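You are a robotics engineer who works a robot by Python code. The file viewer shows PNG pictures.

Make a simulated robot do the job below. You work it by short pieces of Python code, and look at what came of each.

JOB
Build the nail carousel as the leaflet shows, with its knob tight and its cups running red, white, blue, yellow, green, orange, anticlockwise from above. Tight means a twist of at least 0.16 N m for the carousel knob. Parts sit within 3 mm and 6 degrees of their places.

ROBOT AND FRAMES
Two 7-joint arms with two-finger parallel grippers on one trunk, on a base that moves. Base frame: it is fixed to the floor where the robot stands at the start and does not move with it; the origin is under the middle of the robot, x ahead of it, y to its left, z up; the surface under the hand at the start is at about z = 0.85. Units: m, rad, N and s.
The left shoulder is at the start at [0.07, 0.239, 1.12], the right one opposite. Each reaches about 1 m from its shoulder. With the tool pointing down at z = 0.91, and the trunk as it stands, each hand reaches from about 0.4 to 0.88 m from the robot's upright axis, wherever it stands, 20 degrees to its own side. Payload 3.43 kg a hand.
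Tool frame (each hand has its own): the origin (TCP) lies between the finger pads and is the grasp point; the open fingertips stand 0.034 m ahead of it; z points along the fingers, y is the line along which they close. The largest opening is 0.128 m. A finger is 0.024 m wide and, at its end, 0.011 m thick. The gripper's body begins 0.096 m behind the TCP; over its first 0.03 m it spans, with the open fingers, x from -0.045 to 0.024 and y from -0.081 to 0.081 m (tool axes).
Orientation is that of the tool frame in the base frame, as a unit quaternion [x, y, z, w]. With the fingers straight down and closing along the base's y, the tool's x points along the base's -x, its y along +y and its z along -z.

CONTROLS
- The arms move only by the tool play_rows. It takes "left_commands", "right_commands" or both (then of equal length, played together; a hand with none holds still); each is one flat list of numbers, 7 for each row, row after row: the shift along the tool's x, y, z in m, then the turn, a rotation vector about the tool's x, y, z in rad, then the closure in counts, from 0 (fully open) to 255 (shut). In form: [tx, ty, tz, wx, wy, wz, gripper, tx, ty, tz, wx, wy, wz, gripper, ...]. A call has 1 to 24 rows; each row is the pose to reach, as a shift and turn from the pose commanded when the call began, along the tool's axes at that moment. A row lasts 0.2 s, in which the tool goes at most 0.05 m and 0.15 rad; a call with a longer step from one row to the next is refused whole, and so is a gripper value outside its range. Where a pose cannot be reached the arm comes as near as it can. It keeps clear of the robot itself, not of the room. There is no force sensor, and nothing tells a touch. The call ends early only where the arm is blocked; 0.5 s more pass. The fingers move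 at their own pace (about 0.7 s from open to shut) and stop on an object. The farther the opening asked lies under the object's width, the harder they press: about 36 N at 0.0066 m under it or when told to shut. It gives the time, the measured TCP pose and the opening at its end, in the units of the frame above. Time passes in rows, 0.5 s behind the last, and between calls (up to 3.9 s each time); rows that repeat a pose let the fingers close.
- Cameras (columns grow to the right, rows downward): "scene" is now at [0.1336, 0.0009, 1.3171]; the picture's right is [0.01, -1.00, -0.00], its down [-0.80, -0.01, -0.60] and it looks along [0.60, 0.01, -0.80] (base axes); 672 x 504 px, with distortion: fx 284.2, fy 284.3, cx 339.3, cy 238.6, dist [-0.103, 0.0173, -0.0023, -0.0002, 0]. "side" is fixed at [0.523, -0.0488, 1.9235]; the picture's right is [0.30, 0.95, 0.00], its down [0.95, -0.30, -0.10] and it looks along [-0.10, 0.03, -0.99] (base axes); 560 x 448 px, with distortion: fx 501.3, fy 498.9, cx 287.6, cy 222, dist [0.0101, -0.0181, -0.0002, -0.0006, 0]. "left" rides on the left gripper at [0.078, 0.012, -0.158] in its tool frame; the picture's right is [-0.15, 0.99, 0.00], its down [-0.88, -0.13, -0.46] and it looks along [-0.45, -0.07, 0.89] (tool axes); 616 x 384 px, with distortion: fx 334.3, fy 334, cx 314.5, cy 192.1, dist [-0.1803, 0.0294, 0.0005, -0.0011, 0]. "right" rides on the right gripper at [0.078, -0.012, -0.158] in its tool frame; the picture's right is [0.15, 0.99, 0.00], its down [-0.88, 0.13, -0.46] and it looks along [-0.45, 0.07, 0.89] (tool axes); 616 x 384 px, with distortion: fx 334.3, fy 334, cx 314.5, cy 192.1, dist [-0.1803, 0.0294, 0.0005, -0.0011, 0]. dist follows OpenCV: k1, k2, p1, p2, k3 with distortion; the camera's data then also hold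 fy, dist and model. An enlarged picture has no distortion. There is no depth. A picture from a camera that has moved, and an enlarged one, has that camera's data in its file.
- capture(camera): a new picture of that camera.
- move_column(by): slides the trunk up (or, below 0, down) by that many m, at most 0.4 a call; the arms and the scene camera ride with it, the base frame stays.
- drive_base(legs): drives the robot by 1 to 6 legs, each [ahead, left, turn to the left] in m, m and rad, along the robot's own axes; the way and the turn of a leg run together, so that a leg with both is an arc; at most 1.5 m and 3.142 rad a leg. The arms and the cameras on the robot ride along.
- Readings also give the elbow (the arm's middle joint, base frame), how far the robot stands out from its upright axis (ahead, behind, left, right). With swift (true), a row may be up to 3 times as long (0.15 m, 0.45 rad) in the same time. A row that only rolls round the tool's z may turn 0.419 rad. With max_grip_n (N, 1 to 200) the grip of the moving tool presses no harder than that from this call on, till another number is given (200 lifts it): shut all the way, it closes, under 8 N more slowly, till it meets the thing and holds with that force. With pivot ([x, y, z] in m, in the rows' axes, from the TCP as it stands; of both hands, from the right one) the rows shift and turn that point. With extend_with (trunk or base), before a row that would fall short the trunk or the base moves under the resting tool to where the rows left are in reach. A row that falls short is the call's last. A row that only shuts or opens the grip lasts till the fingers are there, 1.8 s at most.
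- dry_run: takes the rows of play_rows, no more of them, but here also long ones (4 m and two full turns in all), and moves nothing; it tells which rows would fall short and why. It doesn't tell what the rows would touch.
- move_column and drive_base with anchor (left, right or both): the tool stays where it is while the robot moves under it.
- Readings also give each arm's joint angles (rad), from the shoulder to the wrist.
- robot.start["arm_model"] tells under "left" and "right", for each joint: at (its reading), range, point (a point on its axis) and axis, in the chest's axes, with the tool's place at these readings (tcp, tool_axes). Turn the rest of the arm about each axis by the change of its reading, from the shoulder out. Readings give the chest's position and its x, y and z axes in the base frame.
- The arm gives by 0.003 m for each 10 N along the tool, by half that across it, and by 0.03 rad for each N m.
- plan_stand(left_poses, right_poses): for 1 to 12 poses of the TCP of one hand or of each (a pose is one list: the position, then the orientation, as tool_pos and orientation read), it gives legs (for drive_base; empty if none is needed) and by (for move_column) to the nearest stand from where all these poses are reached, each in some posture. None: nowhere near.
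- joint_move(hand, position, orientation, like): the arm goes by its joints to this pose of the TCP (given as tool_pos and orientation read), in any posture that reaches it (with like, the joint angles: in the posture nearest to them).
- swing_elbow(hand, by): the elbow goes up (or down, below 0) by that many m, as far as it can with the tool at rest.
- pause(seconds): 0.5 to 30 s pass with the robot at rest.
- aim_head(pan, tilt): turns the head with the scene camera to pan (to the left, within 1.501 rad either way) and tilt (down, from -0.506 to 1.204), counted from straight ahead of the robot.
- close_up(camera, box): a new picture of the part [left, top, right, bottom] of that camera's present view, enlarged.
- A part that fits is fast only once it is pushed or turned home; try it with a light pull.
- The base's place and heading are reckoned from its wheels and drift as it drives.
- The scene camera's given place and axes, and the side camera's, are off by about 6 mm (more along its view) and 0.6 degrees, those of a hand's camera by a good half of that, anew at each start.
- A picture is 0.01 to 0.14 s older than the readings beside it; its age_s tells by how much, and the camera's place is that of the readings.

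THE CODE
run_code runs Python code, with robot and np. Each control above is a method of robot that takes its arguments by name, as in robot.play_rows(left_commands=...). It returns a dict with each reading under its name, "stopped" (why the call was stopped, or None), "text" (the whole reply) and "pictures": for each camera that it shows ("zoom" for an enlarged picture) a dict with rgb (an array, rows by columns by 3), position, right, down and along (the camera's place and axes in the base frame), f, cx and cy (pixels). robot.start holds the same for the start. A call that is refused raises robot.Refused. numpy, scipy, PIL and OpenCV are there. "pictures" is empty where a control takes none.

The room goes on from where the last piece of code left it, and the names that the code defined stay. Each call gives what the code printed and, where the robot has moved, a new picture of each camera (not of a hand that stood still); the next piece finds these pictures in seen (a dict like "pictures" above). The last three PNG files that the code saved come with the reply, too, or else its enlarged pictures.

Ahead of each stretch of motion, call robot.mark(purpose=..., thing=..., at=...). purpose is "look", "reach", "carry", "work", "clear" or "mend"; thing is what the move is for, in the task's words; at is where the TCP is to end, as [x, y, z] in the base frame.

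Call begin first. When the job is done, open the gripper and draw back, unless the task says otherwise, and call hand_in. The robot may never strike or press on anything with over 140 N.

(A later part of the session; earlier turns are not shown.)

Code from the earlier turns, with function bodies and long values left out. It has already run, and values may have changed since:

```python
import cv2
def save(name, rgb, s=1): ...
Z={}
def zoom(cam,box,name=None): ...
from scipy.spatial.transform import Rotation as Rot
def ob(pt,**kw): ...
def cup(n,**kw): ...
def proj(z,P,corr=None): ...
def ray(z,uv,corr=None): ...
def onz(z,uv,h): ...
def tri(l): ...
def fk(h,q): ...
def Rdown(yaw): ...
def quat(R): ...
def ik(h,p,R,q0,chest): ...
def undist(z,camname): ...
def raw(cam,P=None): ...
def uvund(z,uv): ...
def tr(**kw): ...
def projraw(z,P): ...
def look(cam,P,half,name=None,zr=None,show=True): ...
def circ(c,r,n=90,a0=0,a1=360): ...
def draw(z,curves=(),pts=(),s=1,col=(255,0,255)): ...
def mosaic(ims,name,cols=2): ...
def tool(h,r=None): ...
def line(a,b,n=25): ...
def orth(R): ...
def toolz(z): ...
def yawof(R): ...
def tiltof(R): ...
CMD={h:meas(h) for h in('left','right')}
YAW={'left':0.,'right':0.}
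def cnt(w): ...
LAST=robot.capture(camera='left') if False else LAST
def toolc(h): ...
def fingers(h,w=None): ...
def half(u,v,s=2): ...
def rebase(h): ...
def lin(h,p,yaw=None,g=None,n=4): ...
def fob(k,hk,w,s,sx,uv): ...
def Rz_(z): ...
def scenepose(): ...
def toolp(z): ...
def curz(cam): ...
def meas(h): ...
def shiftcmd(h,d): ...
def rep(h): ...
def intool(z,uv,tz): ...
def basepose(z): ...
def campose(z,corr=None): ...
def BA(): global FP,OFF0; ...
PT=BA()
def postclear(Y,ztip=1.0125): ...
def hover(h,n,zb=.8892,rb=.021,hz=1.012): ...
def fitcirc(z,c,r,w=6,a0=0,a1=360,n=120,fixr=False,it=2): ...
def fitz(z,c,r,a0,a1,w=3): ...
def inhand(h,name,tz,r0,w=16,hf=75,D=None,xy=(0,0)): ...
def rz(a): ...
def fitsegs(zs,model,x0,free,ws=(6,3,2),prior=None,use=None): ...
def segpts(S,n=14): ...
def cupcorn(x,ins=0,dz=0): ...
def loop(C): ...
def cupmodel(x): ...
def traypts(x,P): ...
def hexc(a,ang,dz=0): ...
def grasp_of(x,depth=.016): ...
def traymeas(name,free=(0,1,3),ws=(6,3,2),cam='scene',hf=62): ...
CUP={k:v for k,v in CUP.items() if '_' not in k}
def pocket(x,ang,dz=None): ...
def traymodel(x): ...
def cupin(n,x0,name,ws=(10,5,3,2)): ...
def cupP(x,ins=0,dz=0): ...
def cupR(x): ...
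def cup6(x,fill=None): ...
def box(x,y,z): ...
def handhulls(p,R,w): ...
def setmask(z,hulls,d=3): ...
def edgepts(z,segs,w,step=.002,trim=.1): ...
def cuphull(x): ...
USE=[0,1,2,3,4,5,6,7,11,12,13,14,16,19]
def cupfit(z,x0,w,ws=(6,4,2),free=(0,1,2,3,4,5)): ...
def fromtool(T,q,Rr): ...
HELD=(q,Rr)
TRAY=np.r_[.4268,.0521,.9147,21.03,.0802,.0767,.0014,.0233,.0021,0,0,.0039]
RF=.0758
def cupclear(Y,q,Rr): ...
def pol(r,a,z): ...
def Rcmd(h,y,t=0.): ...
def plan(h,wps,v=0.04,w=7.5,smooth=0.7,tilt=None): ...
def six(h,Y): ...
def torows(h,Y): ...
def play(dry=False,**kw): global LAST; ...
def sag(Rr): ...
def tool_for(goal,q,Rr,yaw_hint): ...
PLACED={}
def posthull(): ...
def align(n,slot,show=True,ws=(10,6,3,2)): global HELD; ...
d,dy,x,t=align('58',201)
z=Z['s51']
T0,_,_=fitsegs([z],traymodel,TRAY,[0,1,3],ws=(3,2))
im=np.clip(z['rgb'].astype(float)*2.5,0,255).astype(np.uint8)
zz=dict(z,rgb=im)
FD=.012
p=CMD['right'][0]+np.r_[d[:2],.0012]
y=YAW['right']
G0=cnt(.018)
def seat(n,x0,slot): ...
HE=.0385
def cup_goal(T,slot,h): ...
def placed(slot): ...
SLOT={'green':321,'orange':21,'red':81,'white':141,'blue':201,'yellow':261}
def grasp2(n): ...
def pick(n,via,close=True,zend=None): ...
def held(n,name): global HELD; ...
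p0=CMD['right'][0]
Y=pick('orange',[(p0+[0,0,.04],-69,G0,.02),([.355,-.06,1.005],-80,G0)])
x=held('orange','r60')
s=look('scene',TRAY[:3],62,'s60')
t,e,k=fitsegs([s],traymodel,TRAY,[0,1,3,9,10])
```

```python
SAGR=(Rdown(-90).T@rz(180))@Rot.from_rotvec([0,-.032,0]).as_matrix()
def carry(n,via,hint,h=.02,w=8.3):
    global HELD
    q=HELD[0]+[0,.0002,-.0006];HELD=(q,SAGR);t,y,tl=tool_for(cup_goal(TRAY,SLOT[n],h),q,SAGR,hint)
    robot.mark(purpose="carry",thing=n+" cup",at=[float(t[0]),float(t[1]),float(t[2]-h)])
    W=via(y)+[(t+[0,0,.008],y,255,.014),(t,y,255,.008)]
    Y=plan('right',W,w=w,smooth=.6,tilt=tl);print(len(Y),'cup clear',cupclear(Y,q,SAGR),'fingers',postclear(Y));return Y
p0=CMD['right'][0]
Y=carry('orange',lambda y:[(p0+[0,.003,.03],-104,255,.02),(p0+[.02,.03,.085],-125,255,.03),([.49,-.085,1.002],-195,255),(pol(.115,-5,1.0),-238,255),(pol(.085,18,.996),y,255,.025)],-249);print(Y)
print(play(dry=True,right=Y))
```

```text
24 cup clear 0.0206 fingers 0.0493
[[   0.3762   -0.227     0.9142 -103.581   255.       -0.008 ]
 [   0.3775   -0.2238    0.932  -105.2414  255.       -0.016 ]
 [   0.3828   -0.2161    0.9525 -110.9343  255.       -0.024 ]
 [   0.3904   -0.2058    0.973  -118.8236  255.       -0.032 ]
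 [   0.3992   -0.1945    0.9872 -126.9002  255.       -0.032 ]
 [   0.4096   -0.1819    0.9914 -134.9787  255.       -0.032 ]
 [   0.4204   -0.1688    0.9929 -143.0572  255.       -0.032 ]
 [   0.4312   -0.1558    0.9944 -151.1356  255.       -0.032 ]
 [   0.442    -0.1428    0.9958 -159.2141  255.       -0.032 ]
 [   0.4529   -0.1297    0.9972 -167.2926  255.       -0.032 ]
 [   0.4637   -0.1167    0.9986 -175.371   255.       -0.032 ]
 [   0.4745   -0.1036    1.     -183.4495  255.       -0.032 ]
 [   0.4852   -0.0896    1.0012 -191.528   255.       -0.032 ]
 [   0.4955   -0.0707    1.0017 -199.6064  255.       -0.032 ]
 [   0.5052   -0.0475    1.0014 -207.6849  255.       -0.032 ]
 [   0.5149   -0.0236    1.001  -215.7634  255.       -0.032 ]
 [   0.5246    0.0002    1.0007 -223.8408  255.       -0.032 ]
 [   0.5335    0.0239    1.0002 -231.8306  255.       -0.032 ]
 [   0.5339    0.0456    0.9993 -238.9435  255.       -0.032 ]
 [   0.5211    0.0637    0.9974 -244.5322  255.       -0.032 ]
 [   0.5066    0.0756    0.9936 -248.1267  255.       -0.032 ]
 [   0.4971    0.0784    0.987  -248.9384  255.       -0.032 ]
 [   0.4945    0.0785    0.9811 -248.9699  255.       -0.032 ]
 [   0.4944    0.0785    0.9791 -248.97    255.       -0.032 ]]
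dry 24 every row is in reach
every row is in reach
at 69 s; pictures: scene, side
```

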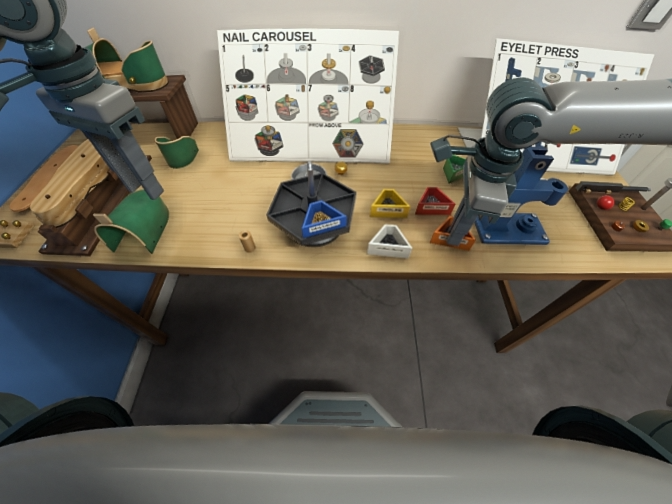

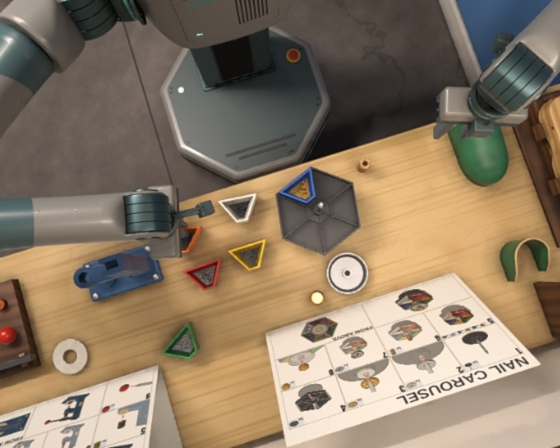

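```python
play(right=Y)
def align(n,slot,show=True,ws=(10,6,3,2)):
    global HELD
    w=LAST['right_grip_width'];T=meas('right');x0=fromtool(T,*HELD)
    z=look('right',cupP(x0).mean(0)-[0,0,.015],140,'r'+n);x,q,Rr=cupfit(z,x0,w,ws=(8,4,2));HELD=(q,Rr)
    occ=handhulls(*T,w)+[cuphull(x)]+posthull()+[cuphull(c) for c in PLACED.values()]
    zt=look('right',(cupP(x0).mean(0)+TRAY[:3])/2-[0,0,.02],215,'rt'+n);setmask(zt,occ,5)
    t1,e,k=fitsegs([zt],traymodel,TRAY,[0,1,2,3],ws=ws,prior=[.01,.01,.001,5]);print('tray fixed tilt',t1[:4],t1[9:11],e,k)
    t,e,k=fitsegs([zt],traymodel,t1,[0,1,2,3,9,10],ws=(3,2),prior=[.01,.01,.001,5,.003,.003]);print('tray free tilt ',t[:4],t[9:11],e,k)
    for tt in(t1,t):
        g=cup_goal(tt,slot,0);cb=np.array([-.022,0,-.036]);gb=traypts(tt,[rz(g[3])@[RF-.022,0,-FD+HE-.036]])[0];gr=traypts(tt,[rz(g[3])@[RF-.022,0,-.004]])[0]
        d=np.r_[gr[:2],gb[2]]-(x[:3]+cupR(x)@cb);dy=(g[3]-x[3]+180)%360-180
        print('to go mm',(d*1e3).round(2),'radial/lateral',(d@rz(g[3])*1e3).round(2)[:2],'dyaw',round(dy,2),'cup tilt',x[4:6])
    if show: save('a.png',draw(zt,segpts(traymodel(t))+segpts([cup6(x)[i] for i in USE],8),s=2))
    return d,dy,x,t
d,dy,x,t=align('61',21)
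```

```text
right t 74.4 pos [0.4935 0.0787 0.9794] err mm [-0.9  0.2  0.3] yaw 111.23 tilt [-0.0301 -0.0121] w 0.0077 q [2.08, 0.01, -2.046, 1.459, -0.949, 1.244, 2.41] chest z 1.119
cup [ 0.4966  0.0794  0.9613 21.4088 -0.0032 -0.0003] tool [ 0.0005 -0.0038  0.018 ] rel rot [-0.0029 -0.0327  0.003 ] 0.24 188
tray fixed tilt [ 0.4271  0.052   0.914  20.989 ] [0. 0.] 0.03 409
tray free tilt  [ 0.4272  0.052   0.9142 21.0232] [-0.0011 -0.0063] 0.06 411
to go mm [  1.17   0.01 -20.87] radial/lateral [ 1.1  -0.41] dyaw -0.42 cup tilt [-0.0032 -0.0003]
to go mm [  1.28   0.05 -20.31] radial/lateral [ 1.21 -0.41] dyaw -0.39 cup tilt [-0.0032 -0.0003]
at 74 s; pictures: scene, right, side, a.png
```

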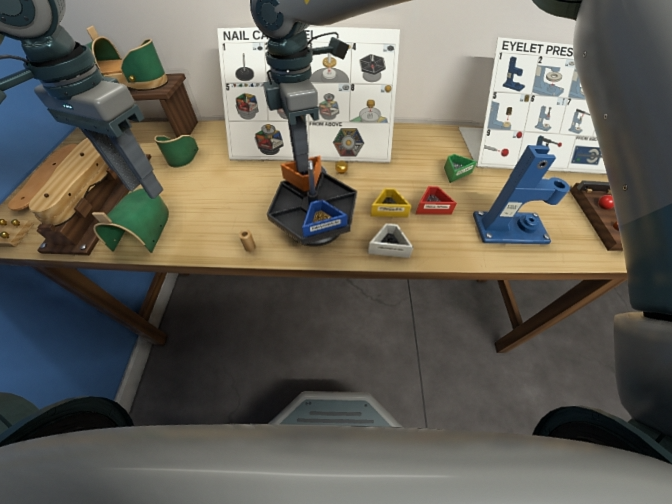

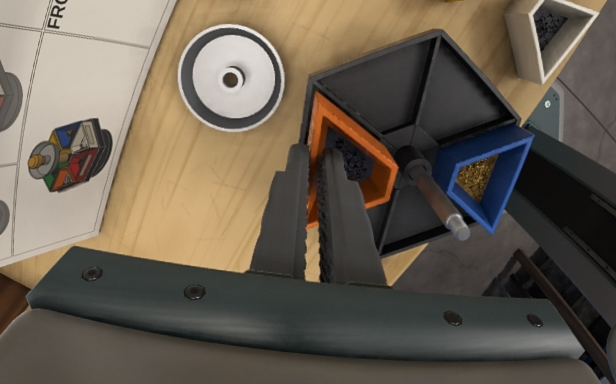

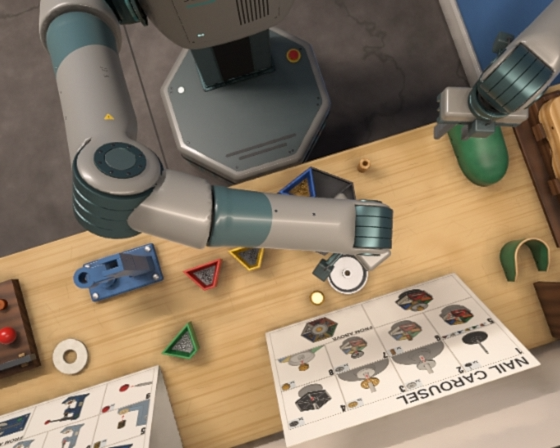

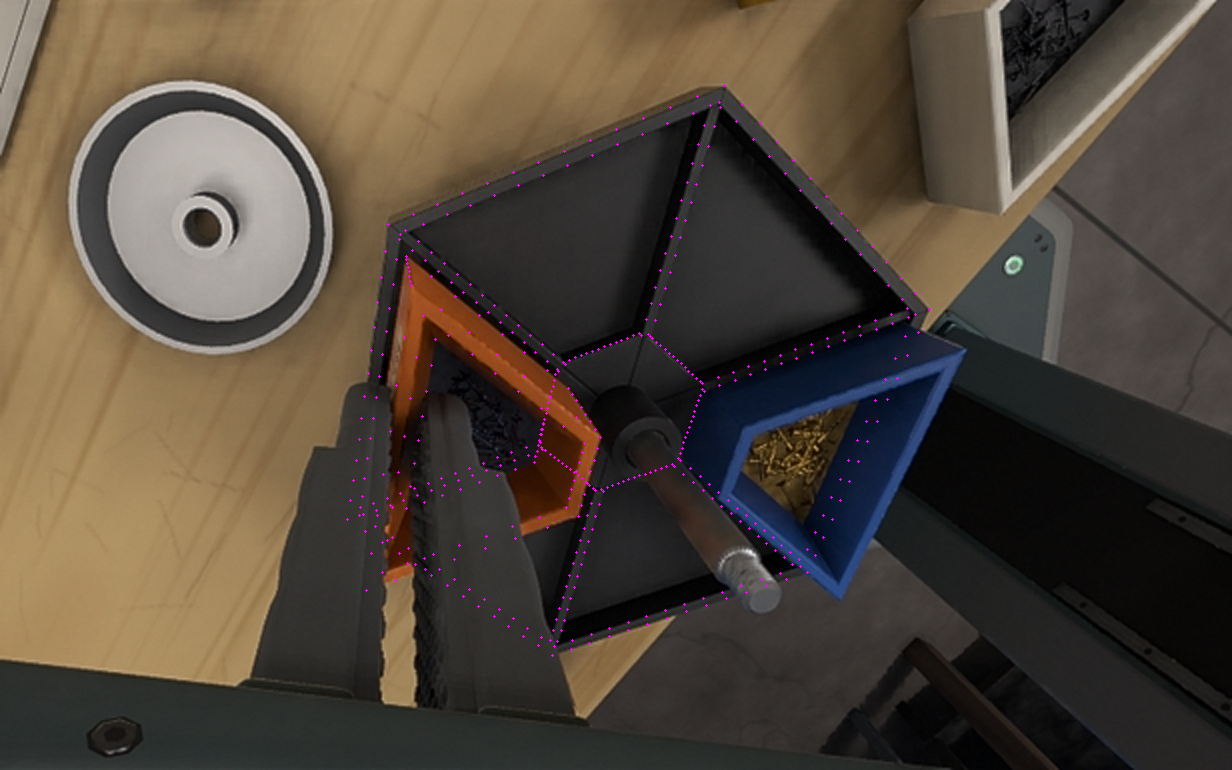

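```python
zd=look('right',PT['dishhub'],75,'r62')
def setdown(n,d,dy,nm):
    assert np.abs(d[:2]).max()<.003 and abs(dy)<2
    p=CMD['right'][0]+d;y=YAW['right']+dy
    Y=plan('right',[(p+[0,0,.0165],y,255,.004),(p+[0,0,0],y,255,.006)],smooth=.4);play(right=Y)
    d2,dy2,x,t=align(nm,SLOT[n])
    assert d2[2]>-.002 and np.abs(x[4:6]).max()<.035,'not down'
    robot.mark(purpose="clear",thing=n+" cup",at=[float(p[0]),float(p[1]),1.0])
    play(right=np.array([np.r_[p+[0,0,.0005],y,G0]]))
    x,t=seat(nm+'b',x,SLOT[n]);TRAY[3]=t[3];PLACED[n]=placed(SLOT[n])
    for k in PLACED: PLACED[k]=placed(SLOT[k])
setdown('orange',d,dy,'63')
```

```text
right t 75.7 pos [0.4965 0.0775 0.959 ] err mm [ 0.8 -1.1  0.2] yaw 110.69 tilt [-0.0339 -0.0137] w 0.0077 q [2.053, 0.005, -2.066, 1.461, -0.969, 1.218, 2.421] chest z 1.119
cup [ 0.4993  0.0783  0.9399 20.9824  0.0285  0.0106] tool [ 0.0002 -0.0036  0.0189] rel rot [ 0.0292 -0.0258  0.0056] 0.28 189
tray fixed tilt [ 0.4276  0.0523  0.9144 20.5144] [0. 0.] 0.01 393
tray free tilt  [ 0.4276  0.0523  0.9145 20.5341] [-0.001  -0.0004] 0.03 394
to go mm [-0.04 -0.17  0.74] radial/lateral [-0.1  -0.15] dyaw -0.47 cup tilt [0.0285 0.0106]
to go mm [-0.   -0.12  0.85] radial/lateral [-0.05 -0.12] dyaw -0.45 cup tilt [0.0285 0.0106]
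right t 76.4 pos [0.4953 0.0776 0.9597] err mm [-0.4 -1.   0.4] yaw 110.66 tilt [-0.0254 -0.0138] w 0.0185 q [2.058, 0.005, -2.066, 1.47, -0.974, 1.211, 2.429] chest z 1.119
cup [ 0.499   0.0781  0.9409 20.5844  0.0034  0.0048] 0.23 tray [ 0.4271  0.0526  0.9145 20.5062] [-0.0008 -0.0013] 0.05 cup - seat (radial,lateral,up) mm [ 0.6 -1.3  2.3] dyaw 0.08
at 76 s; pictures: scene, right, side, a.png
```

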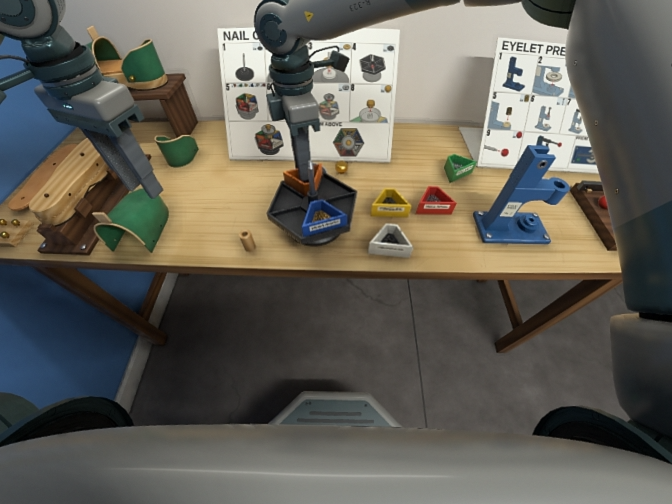

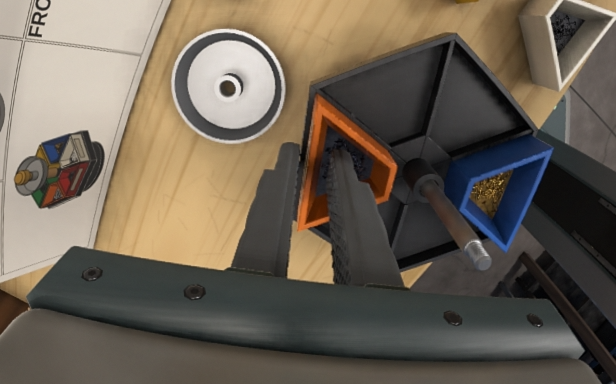

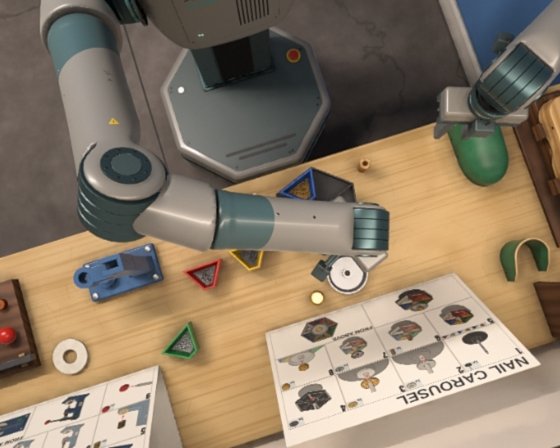

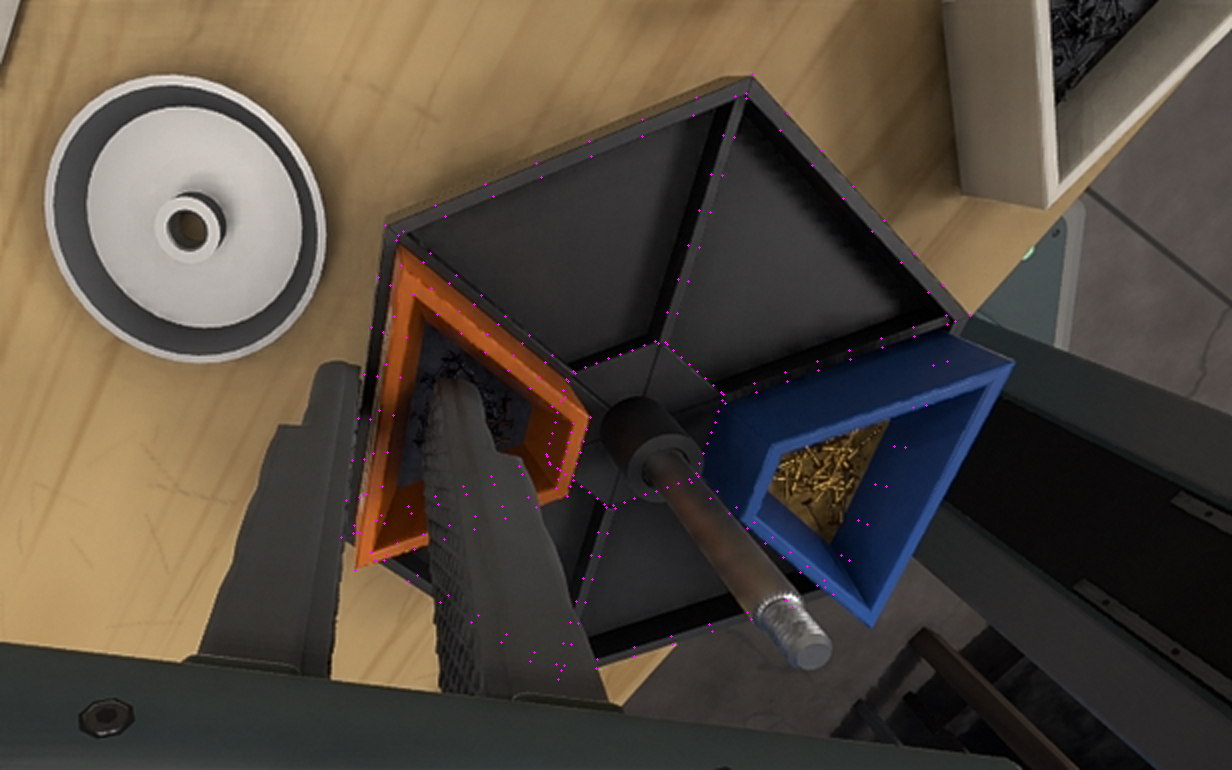

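```python
def pick(n,via,close=True,w=8.4):
    gp,gy=grasp2(n);robot.mark(purpose="reach",thing=n+" cup",at=[*map(float,gp)])
    W=via+[(gp+[0,0,.055],gy,G0,.04),(gp+[0,0,.022],gy,G0,.025)]+([(gp,gy,G0,.012)] if close else [])
    Y=plan('right',W,w=w,smooth=.6,tilt=0.)
    print(len(Y),'post clearance',postclear(Y));assert postclear(Y)>.012
    C=np.array([np.r_[gp,gy,255,0],np.r_[gp,gy,255,0]])
    return Y,C
p0=CMD['right'][0];y0=YAW['right']
Y,C=pick('white',[(p0+[0,0,.028],y0,G0,.02),([.505,.02,1.005],-205,G0),([.45,-.06,1.0],-150,G0)]);print(Y)
assert 'every row' in play(dry=True,right=Y)
play(right=np.vstack([Y,C]))
x=held('white','r64')
```

```text
25 post clearance 0.0373
[[   0.4957    0.0784    0.9685 -249.2655  219.       -0.024 ]
 [   0.496     0.0762    0.9828 -247.5488  219.       -0.016 ]
 [   0.4973    0.0681    0.9901 -241.4494  219.       -0.008 ]
 [   0.499     0.0575    0.9937 -233.3916  219.        0.    ]
 [   0.5007    0.0467    0.9969 -225.2017  219.        0.    ]
 [   0.5025    0.0359    1.0002 -217.011   219.        0.    ]
 [   0.5034    0.025     1.0032 -208.8202  219.        0.    ]
 [   0.5       0.0136    1.0043 -200.6294  219.        0.    ]
 [   0.4924    0.0017    1.0039 -192.4386  219.        0.    ]
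 [   0.4842   -0.0102    1.0031 -184.2479  219.        0.    ]
 [   0.4761   -0.0221    1.0024 -176.0571  219.        0.    ]
 [   0.4679   -0.034     1.0016 -167.8663  219.        0.    ]
 [   0.4596   -0.0459    1.0008 -159.6756  219.        0.    ]
 [   0.4503   -0.0568    0.9993 -151.4848  219.        0.    ]
 [   0.4374   -0.0645    0.9949 -143.294   219.        0.    ]
 [   0.4225   -0.0703    0.9889 -135.1032  219.        0.    ]
 [   0.4073   -0.0759    0.9828 -126.9125  219.        0.    ]
 [   0.3922   -0.0816    0.9767 -118.7217  219.        0.    ]
 [   0.377    -0.0872    0.9706 -110.5335  219.        0.    ]
 [   0.3623   -0.0927    0.964  -102.5843  219.        0.    ]
 [   0.3523   -0.0964    0.9518  -97.1812  219.        0.    ]
 [   0.3501   -0.0973    0.9323  -95.9832  219.        0.    ]
 [   0.35     -0.0973    0.9171  -95.9384  219.        0.    ]
 [   0.35     -0.0973    0.9078  -95.9383  219.        0.    ]
 [   0.35     -0.0973    0.9048  -95.9383  219.        0.    ]]
dry 25 every row is in reach
right t 82.7 pos [ 0.3494 -0.0973  0.9069] err mm [-0.6 -0.   2.1] yaw -95.98 tilt [0.0041 0.0009] w 0.0072 q [1.861, 0.525, -1.836, 2.26, -1.456, 1.325, 0.222] chest z 1.121
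cup [  0.3457  -0.097    0.8874 174.2075   0.0006  -0.0036] tool [-0.0001 -0.0039  0.0195] rel rot [ 0.0019 -0.0076  0.0033] 0.23 187
at 83 s; pictures: scene, right, side, a.png
```

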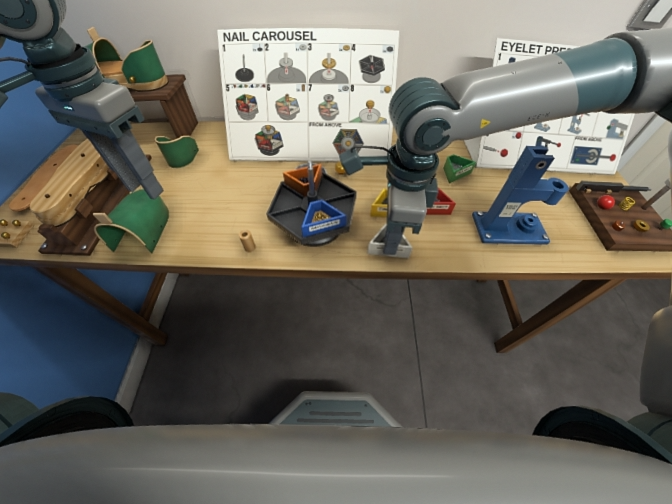

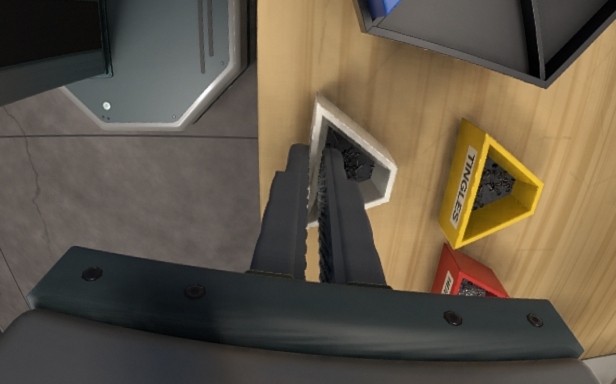

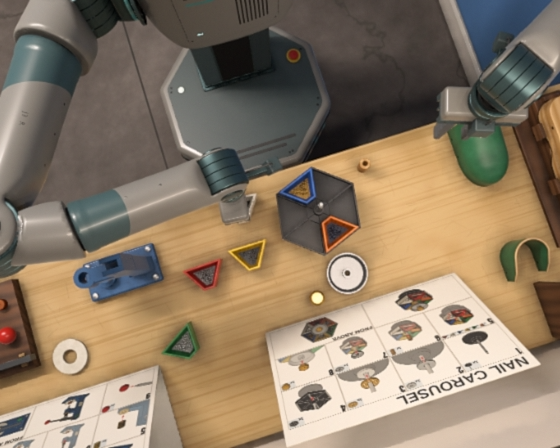

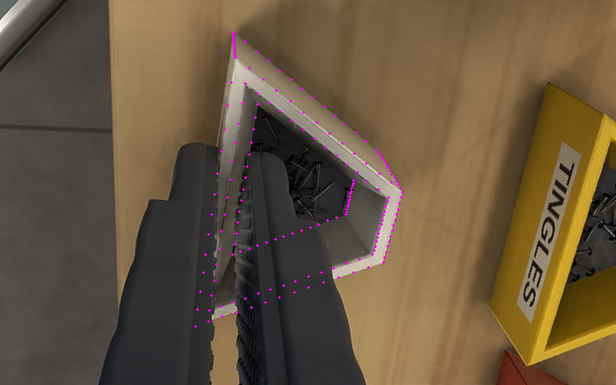

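```python
def polydist(A,B):
    A=(A[:,:2]*1e3).astype(np.float32);B=(B[:,:2]*1e3).astype(np.float32)
    if cv2.intersectConvexConvex(A,B)[0]>0: return 0.
    return min(min(-cv2.pointPolygonTest(B,tuple(map(float,a)),True) for a in A),min(-cv2.pointPolygonTest(A,tuple(map(float,b)),True) for b in B))/1e3
def others(Y,q,Rr,n):
    ob_={k:(cupP(c),.9415) for k,c in PLACED.items()};ob_['tray']=(traypts(TRAY,hexc(.0802,TRAY[3])),.915)
    ob_.update({k+'0':(cupcorn(c),.888) for k,c in CUP.items() if k not in PLACED and k!=n});m={k:1 for k in ob_}
    for a,b in zip(Y[:-1],Y[1:]):
        for t in np.linspace(0,1,4):
            y=a+(b-a)*t;C=cupP(fromtool((y[:3],Rcmd('',y[3],y[5])),q,Rr),0,-HE)
            for k,(P,h) in ob_.items(): m[k]=min(m[k],np.hypot(polydist(C,P),max(C[:,2].min()-h,0)))
    return {k:round(float(v)*1e3,1) for k,v in m.items()}
p0=CMD['right'][0]
Y=carry('white',lambda y:[(p0+[0,0,.05],-96,255,.025),([.335,-.04,1.018],-100,255,.03),(pol(.105,172,1.02),-112,255,.03),(pol(.088,143,1.014),y,255,.025),(pol(.074,140.5,.998),y,255,.014)],-129);print(Y)
o=others(Y,*HELD,'white');print(o)
assert min(o.values())>3.5 and cupclear(Y,*HELD)>.012
assert 'every row' in play(dry=True,right=Y)
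play(right=Y)
d,dy,x,t=align('65',141)
```

```text
16 cup clear 0.0211 fingers 0.05
[[   0.35     -0.0973    0.9163  -95.9533  255.       -0.008 ]
 [   0.3498   -0.0965    0.9378  -96.0317  255.       -0.016 ]
 [   0.3479   -0.0892    0.9606  -96.5598  255.       -0.024 ]
 [   0.3435   -0.0725    0.982   -97.7297  255.       -0.032 ]
 [   0.3386   -0.0532    1.0022  -99.1294  255.       -0.032 ]
 [   0.3343   -0.0305    1.0155 -101.18    255.       -0.032 ]
 [   0.3309   -0.003     1.0186 -104.1625  255.       -0.032 ]
 [   0.3277    0.0256    1.0192 -107.3862  255.       -0.032 ]
 [   0.3262    0.0532    1.0195 -111.0223  255.       -0.032 ]
 [   0.3329    0.0759    1.0182 -116.7902  255.       -0.032 ]
 [   0.3468    0.093     1.0153 -124.0721  255.       -0.032 ]
 [   0.3591    0.1015    1.0095 -128.6442  255.       -0.032 ]
 [   0.367     0.1004    0.9999 -129.4693  255.       -0.032 ]
 [   0.3703    0.0988    0.9892 -129.4938  255.       -0.032 ]
 [   0.3707    0.0985    0.9822 -129.4938  255.       -0.032 ]
 [   0.3707    0.0985    0.9802 -129.4938  255.       -0.032 ]]
{'blue': 4.7, 'orange': 30.5, 'tray': 7.7, 'yellow0': 50.5, 'red0': 83.0, 'green0': 225.2}
dry 16 every row is in reach
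right t 86.5 pos [0.3706 0.0994 0.982 ] err mm [-0.1  0.9  1.8] yaw -129.36 tilt [ 0.0269 -0.0216] w 0.007 q [2.028, 0.04, -1.789, 1.833, -1.192, 1.307, 0.808] chest z 1.1198
cup [  0.3685   0.1011   0.9624 140.6337  -0.0016  -0.0003] tool [-0.     -0.0035  0.0195] rel rot [-0.0011 -0.0348 -0.0002] 0.21 189
tray fixed tilt [ 0.4271  0.0529  0.9142 20.6479] [0. 0.] 0.25 296
tray free tilt  [ 0.4271  0.0529  0.9141 20.6371] [ 0.0005 -0.004 ] 0.1 298
to go mm [  0.03  -0.19 -21.68] radial/lateral [-0.14  0.13] dyaw 0.01 cup tilt [-0.0016 -0.0003]
to go mm [ -0.01  -0.25 -21.95] radial/lateral [-0.15  0.2 ] dyaw 0.0 cup tilt [-0.0016 -0.0003]
at 87 s; pictures: scene, right, side, a.png
```

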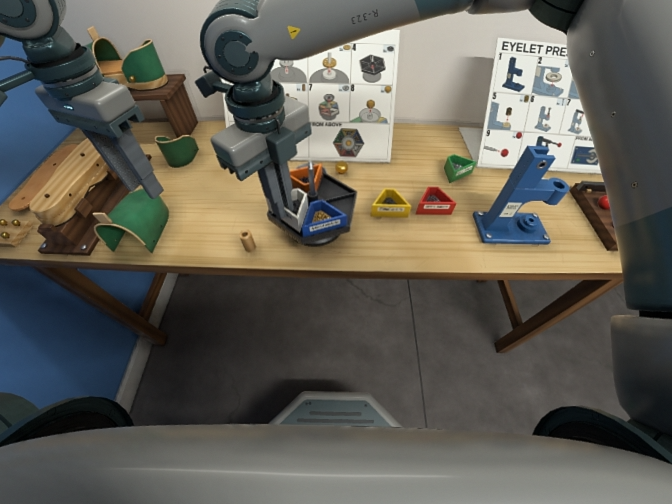

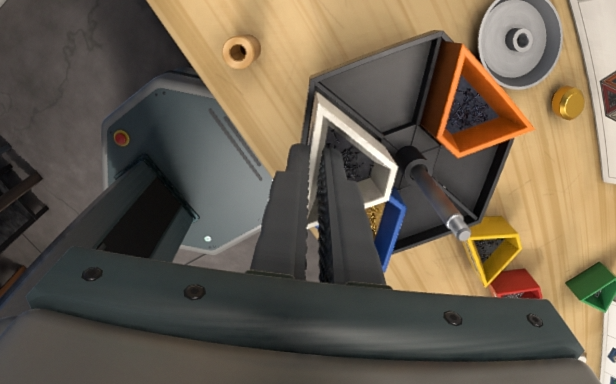

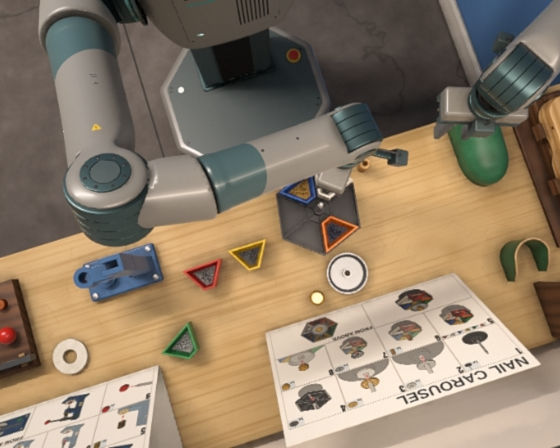

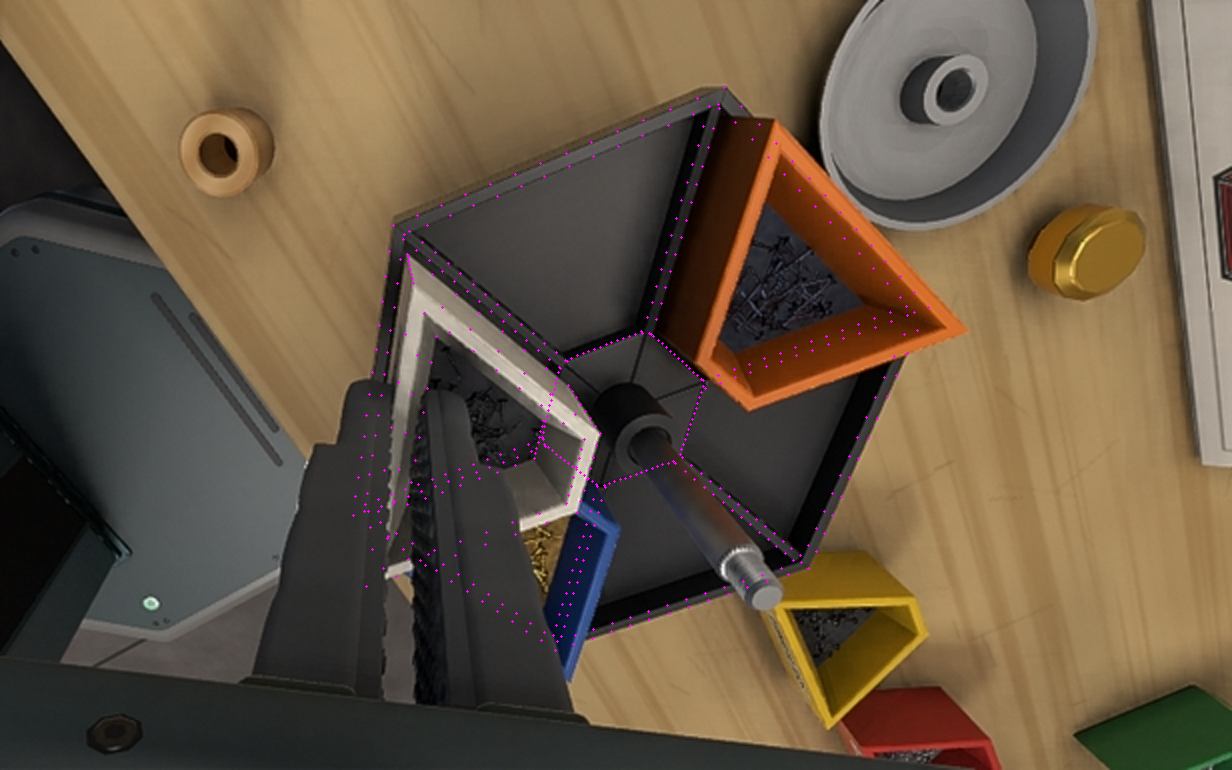

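```python
zk=look('right',PT['knob'],52,'r66');zg=look('right',cupcorn(CUP['green']).mean(0),52,'r67')
d[2]+=.0005
setdown('white',d,dy,'68')
```

```text
right t 88.0 pos [0.3705 0.0991 0.9607] err mm [-0.2  0.9  1.9] yaw -129.36 tilt [ 0.0291 -0.022 ] w 0.007 q [2.0, 0.037, -1.813, 1.85, -1.23, 1.279, 0.827] chest z 1.1199
cup [  0.3684   0.1009   0.941  140.6487   0.0002   0.0015] tool [-0.0001 -0.0035  0.0196] rel rot [ 0.0017 -0.0349  0.0001] 0.05 188
tray fixed tilt [ 0.4277  0.0535  0.9149 20.4281] [0. 0.] 0.21 262
tray free tilt  [ 0.4276  0.0535  0.915  20.4376] [ 0.001 -0.001] 0.23 264
to go mm [0.8  0.94 0.43] radial/lateral [-0.02 -1.23] dyaw -0.22 cup tilt [0.0002 0.0015]
to go mm [0.75 0.94 0.46] radial/lateral [ 0.02 -1.2 ] dyaw -0.21 cup tilt [0.0002 0.0015]
right t 88.6 pos [0.3701 0.0969 0.9595] err mm [-0.6 -1.3  0.2] yaw -129.4 tilt [ 0.0275 -0.0231] w 0.0179 q [1.998, 0.037, -1.815, 1.85, -1.232, 1.279, 0.826] chest z 1.1198
cup [  0.3676   0.0992   0.9412 140.6354  -0.0028  -0.0013] 0.09 tray [ 0.4265  0.0517  0.9148 20.5378] [ 0.0003 -0.0048] 0.05 cup - seat (radial,lateral,up) mm [-0.2  0.6  2.6] dyaw 0.1
at 89 s; pictures: scene, right, side, a.png
```

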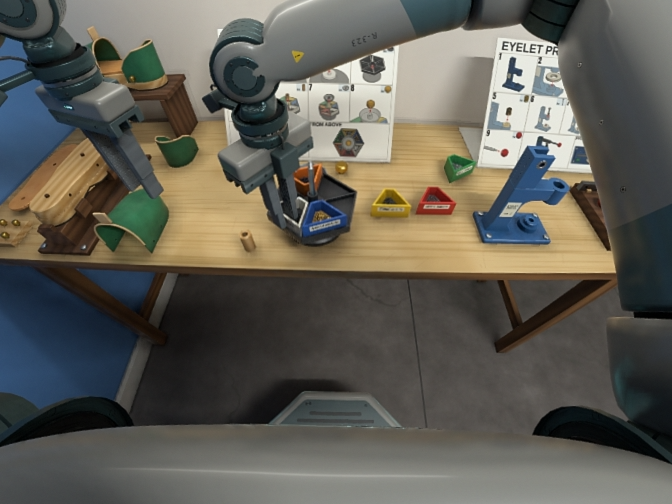

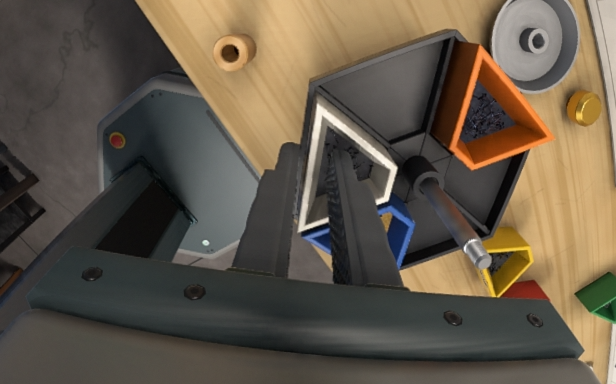

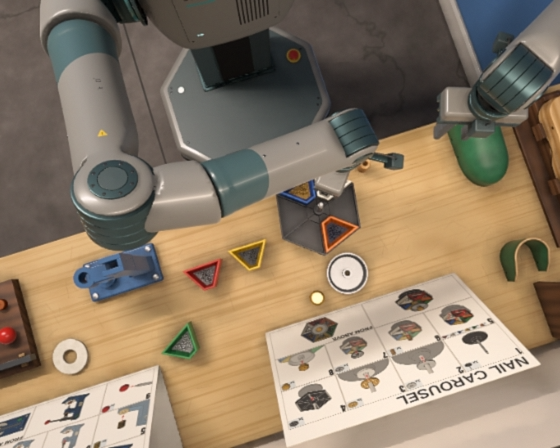

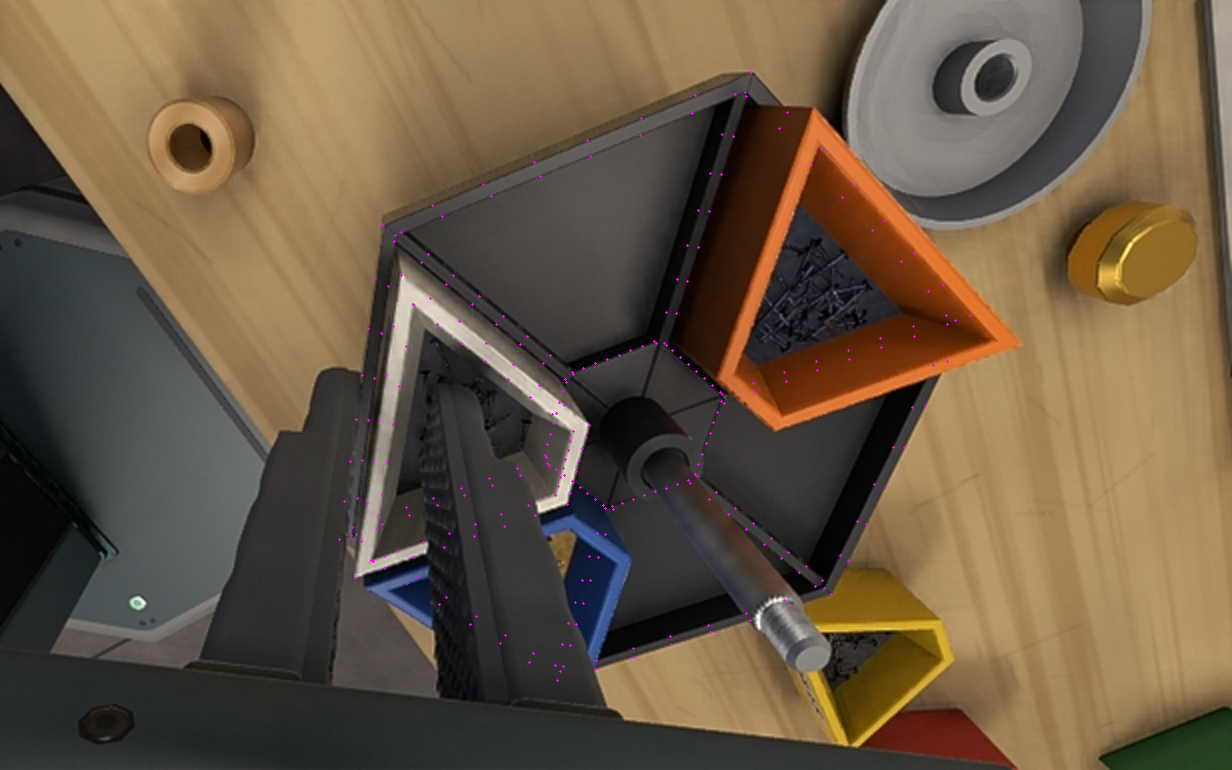

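```python
CUP['green'][:4]=[.5829,-.3012,.8866,212.2]
p0=CMD['right'][0];y0=YAW['right']
Y,C=pick('green',[(p0+[0,0,.035],y0,G0,.02),([.365,-.01,1.008],-110,G0),([.48,-.17,1.005],-80,G0,.045)]);print(Y)
assert 'every row' in play(dry=True,right=Y)
play(right=np.vstack([Y,C]));print(LAST['right_elbow'])
x=held('green','r69')
```

```text
18 post clearance 0.0245
[[   0.3707    0.0981    0.969  -129.4731  219.       -0.024 ]
 [   0.3705    0.0942    0.9856 -128.7741  219.       -0.016 ]
 [   0.3693    0.0714    0.9968 -124.6661  219.       -0.008 ]
 [   0.3675    0.0339    1.0024 -117.8962  219.        0.    ]
 [   0.3705   -0.0049    1.0064 -110.8608  219.        0.    ]
 [   0.3887   -0.0421    1.0073 -103.9737  219.        0.    ]
 [   0.4142   -0.0785    1.0067  -97.1619  219.        0.    ]
 [   0.4403   -0.1148    1.006   -90.3574  219.        0.    ]
 [   0.4663   -0.1506    1.0047  -83.6631  219.        0.    ]
 [   0.4915   -0.1837    0.9993  -77.7138  219.        0.    ]
 [   0.5159   -0.2139    0.9896  -72.539   219.        0.    ]
 [   0.5402   -0.2435    0.9792  -67.4895  219.        0.    ]
 [   0.564    -0.2726    0.9685  -62.5472  219.        0.    ]
 [   0.5811   -0.2935    0.9538  -58.9959  219.        0.    ]
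 [   0.5853   -0.2985    0.9334  -58.1347  219.        0.    ]
 [   0.5854   -0.2987    0.9176  -58.1001  219.        0.    ]
 [   0.5854   -0.2987    0.9079  -58.1     219.        0.    ]
 [   0.5854   -0.2987    0.9048  -58.1     219.        0.    ]]
dry 18 every row is in reach
right t 93.3 pos [ 0.585  -0.2995  0.9063] err mm [-0.4 -0.8  1.5] yaw -58.02 tilt [ 0.0011 -0.001 ] w 0.0075 q [1.724, 0.742, -1.763, 1.506, -1.456, 1.489, -1.379] chest z 1.1233
[0.3101, -0.5043, 1.1657]
cup [  0.5826  -0.3037   0.889  211.9808   0.0031  -0.0166] tool [-0.0023 -0.0042  0.0172] rel rot [ 0.0017 -0.017   0.    ] 0.23 181
at 93 s; pictures: scene, right, side, a.png
```

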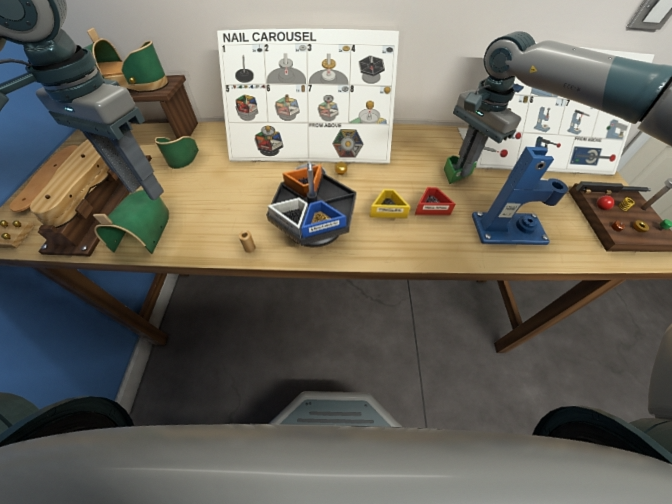

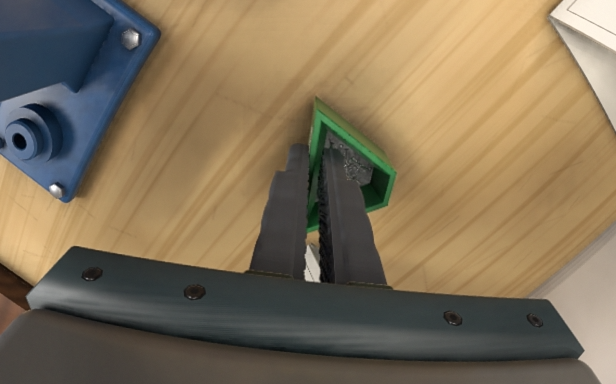

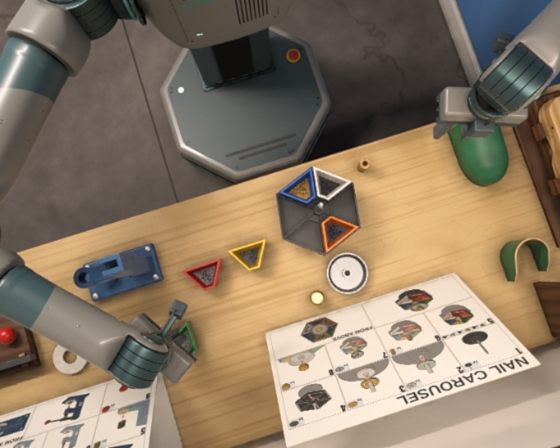

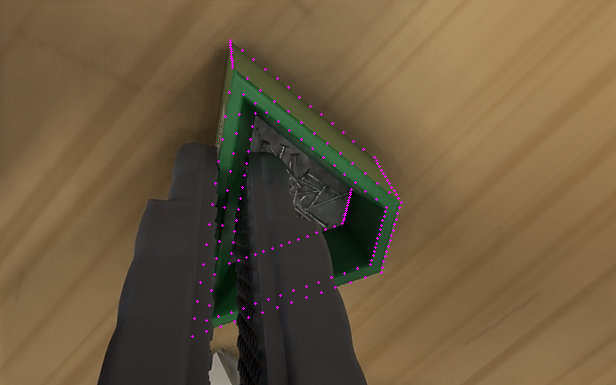

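```python
p0=CMD['right'][0]
Y=carry('green',lambda y:[(p0+[-.003,.003,.035],-57,255,.02),([.555,-.23,1.0],-25,255,.035),(pol(.135,312,1.012),32,255,.035),(pol(.092,319,1.008),y,255,.025),(pol(.075,320.5,.998),y,255,.014)],50.5);print(Y)
o=others(Y,*HELD,'green');print(o)
assert min(o.values())>3.5 and cupclear(Y,*HELD)>.012
assert 'every row' in play(dry=True,right=Y)
play(right=Y)
d,dy,x,t=align('70',321)
```

```text
20 cup clear 0.0206 fingers 0.0491
[[  0.5846  -0.2979   0.9142 -57.7866 255.      -0.008 ]
 [  0.5826  -0.295    0.9315 -56.5588 255.      -0.016 ]
 [  0.578   -0.2851   0.9486 -51.7966 255.      -0.024 ]
 [  0.5713  -0.2692   0.9641 -44.0686 255.      -0.032 ]
 [  0.5644  -0.2524   0.9794 -35.9413 255.      -0.032 ]
 [  0.5576  -0.2348   0.9932 -27.8074 255.      -0.032 ]
 [  0.5516  -0.2126   1.0005 -19.6734 255.      -0.032 ]
 [  0.5461  -0.1871   1.0028 -11.5394 255.      -0.032 ]
 [  0.5408  -0.1611   1.0045  -3.4054 255.      -0.032 ]
 [  0.5354  -0.1352   1.0063   4.7286 255.      -0.032 ]
 [  0.53    -0.1093   1.008   12.8626 255.      -0.032 ]
 [  0.5247  -0.0833   1.0097  20.9966 255.      -0.032 ]
 [  0.5189  -0.0583   1.011   29.1306 255.      -0.032 ]
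 [  0.5113  -0.0373   1.0107  37.2588 255.      -0.032 ]
 [  0.5024  -0.0198   1.0089  45.0085 255.      -0.032 ]
 [  0.4937  -0.006    1.0049  49.6983 255.      -0.032 ]
 [  0.4865   0.0019   0.9973  50.5159 255.      -0.032 ]
 [  0.4822   0.0042   0.9872  50.5378 255.      -0.032 ]
 [  0.4812   0.0044   0.98    50.5378 255.      -0.032 ]
 [  0.4812   0.0044   0.9779  50.5378 255.      -0.032 ]]
{'blue': 30.5, 'orange': 4.7, 'white': 48.2, 'tray': 7.7, 'yellow0': 53.4, 'red0': 42.4}
dry 20 every row is in reach
right t 97.7 pos [0.4809 0.0049 0.979 ] err mm [-0.2  0.5  1. ] yaw 50.33 tilt [-0.0268  0.0216] w 0.0074 q [1.763, 0.283, -1.58, 1.67, -1.358, 1.58, -2.628] chest z 1.1219
cup [  0.485    0.0047   0.9617 320.3558  -0.0059  -0.005 ] tool [-0.0025 -0.0039  0.0172] rel rot [-0.0054 -0.0394  0.0003] 0.28 181
tray fixed tilt [ 0.4268  0.0523  0.9149 20.5136] [0. 0.] 0.02 201
tray free tilt  [ 0.4268  0.0523  0.915  20.5273] [-0.0007  0.0001] 0.01 203
to go mm [  0.27  -0.37 -20.2 ] radial/lateral [ 0.45 -0.12] dyaw 0.16 cup tilt [-0.0059 -0.005 ]
to go mm [  0.26  -0.39 -20.08] radial/lateral [ 0.45 -0.14] dyaw 0.17 cup tilt [-0.0059 -0.005 ]
at 98 s; pictures: scene, right, side, a.png
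```

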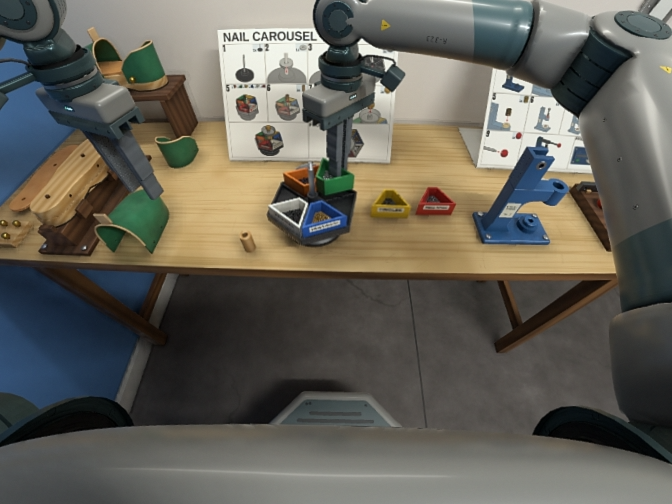

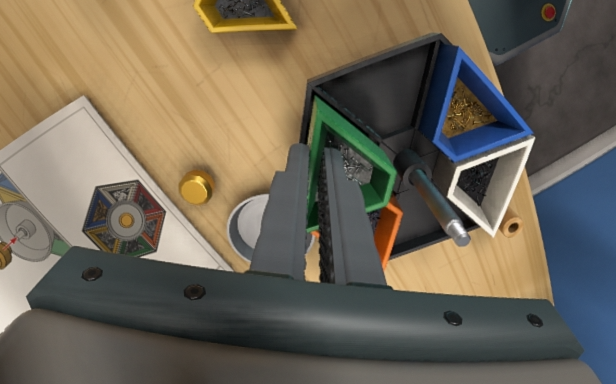

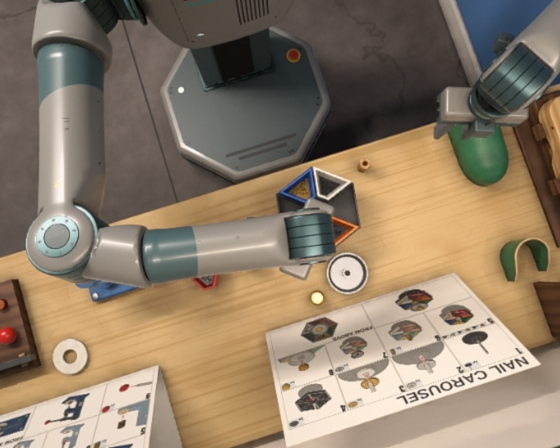

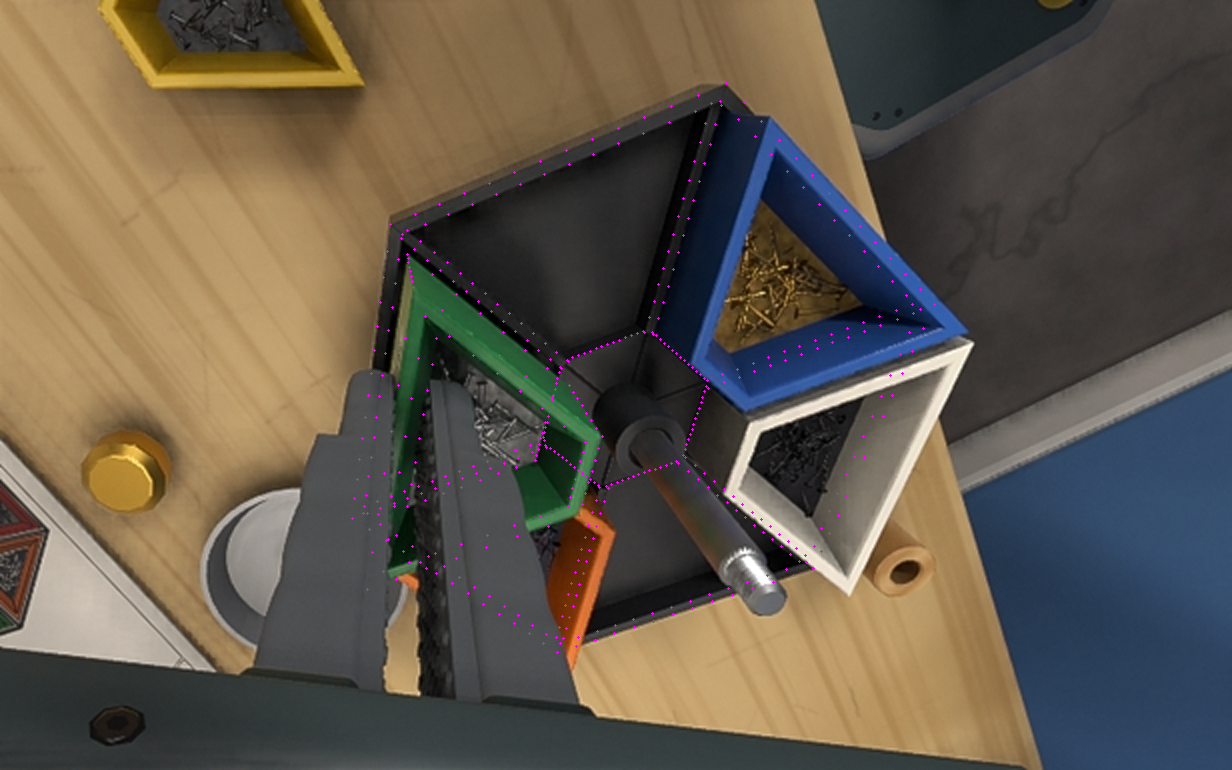

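```python
zk=look('right',PT['knob'],52,'r71');save('b.png',draw(zk,pts=[PT['knob']],s=2))
d[2]+=.0003
setdown('green',d,dy,'72')
```

```text
right t 99.1 pos [0.4818 0.0029 0.9596] err mm [ 0.4 -1.1  1.4] yaw 50.83 tilt [-0.027   0.0183] w 0.0074 q [1.735, 0.286, -1.593, 1.681, -1.386, 1.56, -2.634] chest z 1.122
cup [  0.4861   0.0036   0.9402 321.2491   0.0262   0.0067] tool [-0.0033 -0.0035  0.0193] rel rot [ 0.029  -0.0257  0.0077] 0.34 182
tray fixed tilt [ 0.4263  0.0519  0.9147 20.445 ] [0. 0.] 0.03 186
tray free tilt  [ 0.4263  0.0519  0.9148 20.4484] [-0.0009  0.0001] 0.02 188
to go mm [-1.57 -0.53  0.9 ] radial/lateral [-0.88 -1.41] dyaw -0.8 cup tilt [0.0262 0.0067]
to go mm [-1.57 -0.56  1.03] radial/lateral [-0.86 -1.43] dyaw -0.8 cup tilt [0.0262 0.0067]
right t 99.7 pos [0.4819 0.0028 0.9596] err mm [ 0.5 -1.2  1. ] yaw 50.81 tilt [-0.0274  0.0177] w 0.0184 q [1.735, 0.286, -1.593, 1.681, -1.386, 1.562, -2.634] chest z 1.122
cup [  0.4859   0.0024   0.942  320.61     0.0008   0.0054] 0.29 tray [ 0.4274  0.0517  0.9151 20.5171] [-0.0036  0.0002] 0.02 cup - seat (radial,lateral,up) mm [ 0.7 -0.9  2.7] dyaw 0.09
at 100 s; pictures: scene, right, side, b.png, a.png
```

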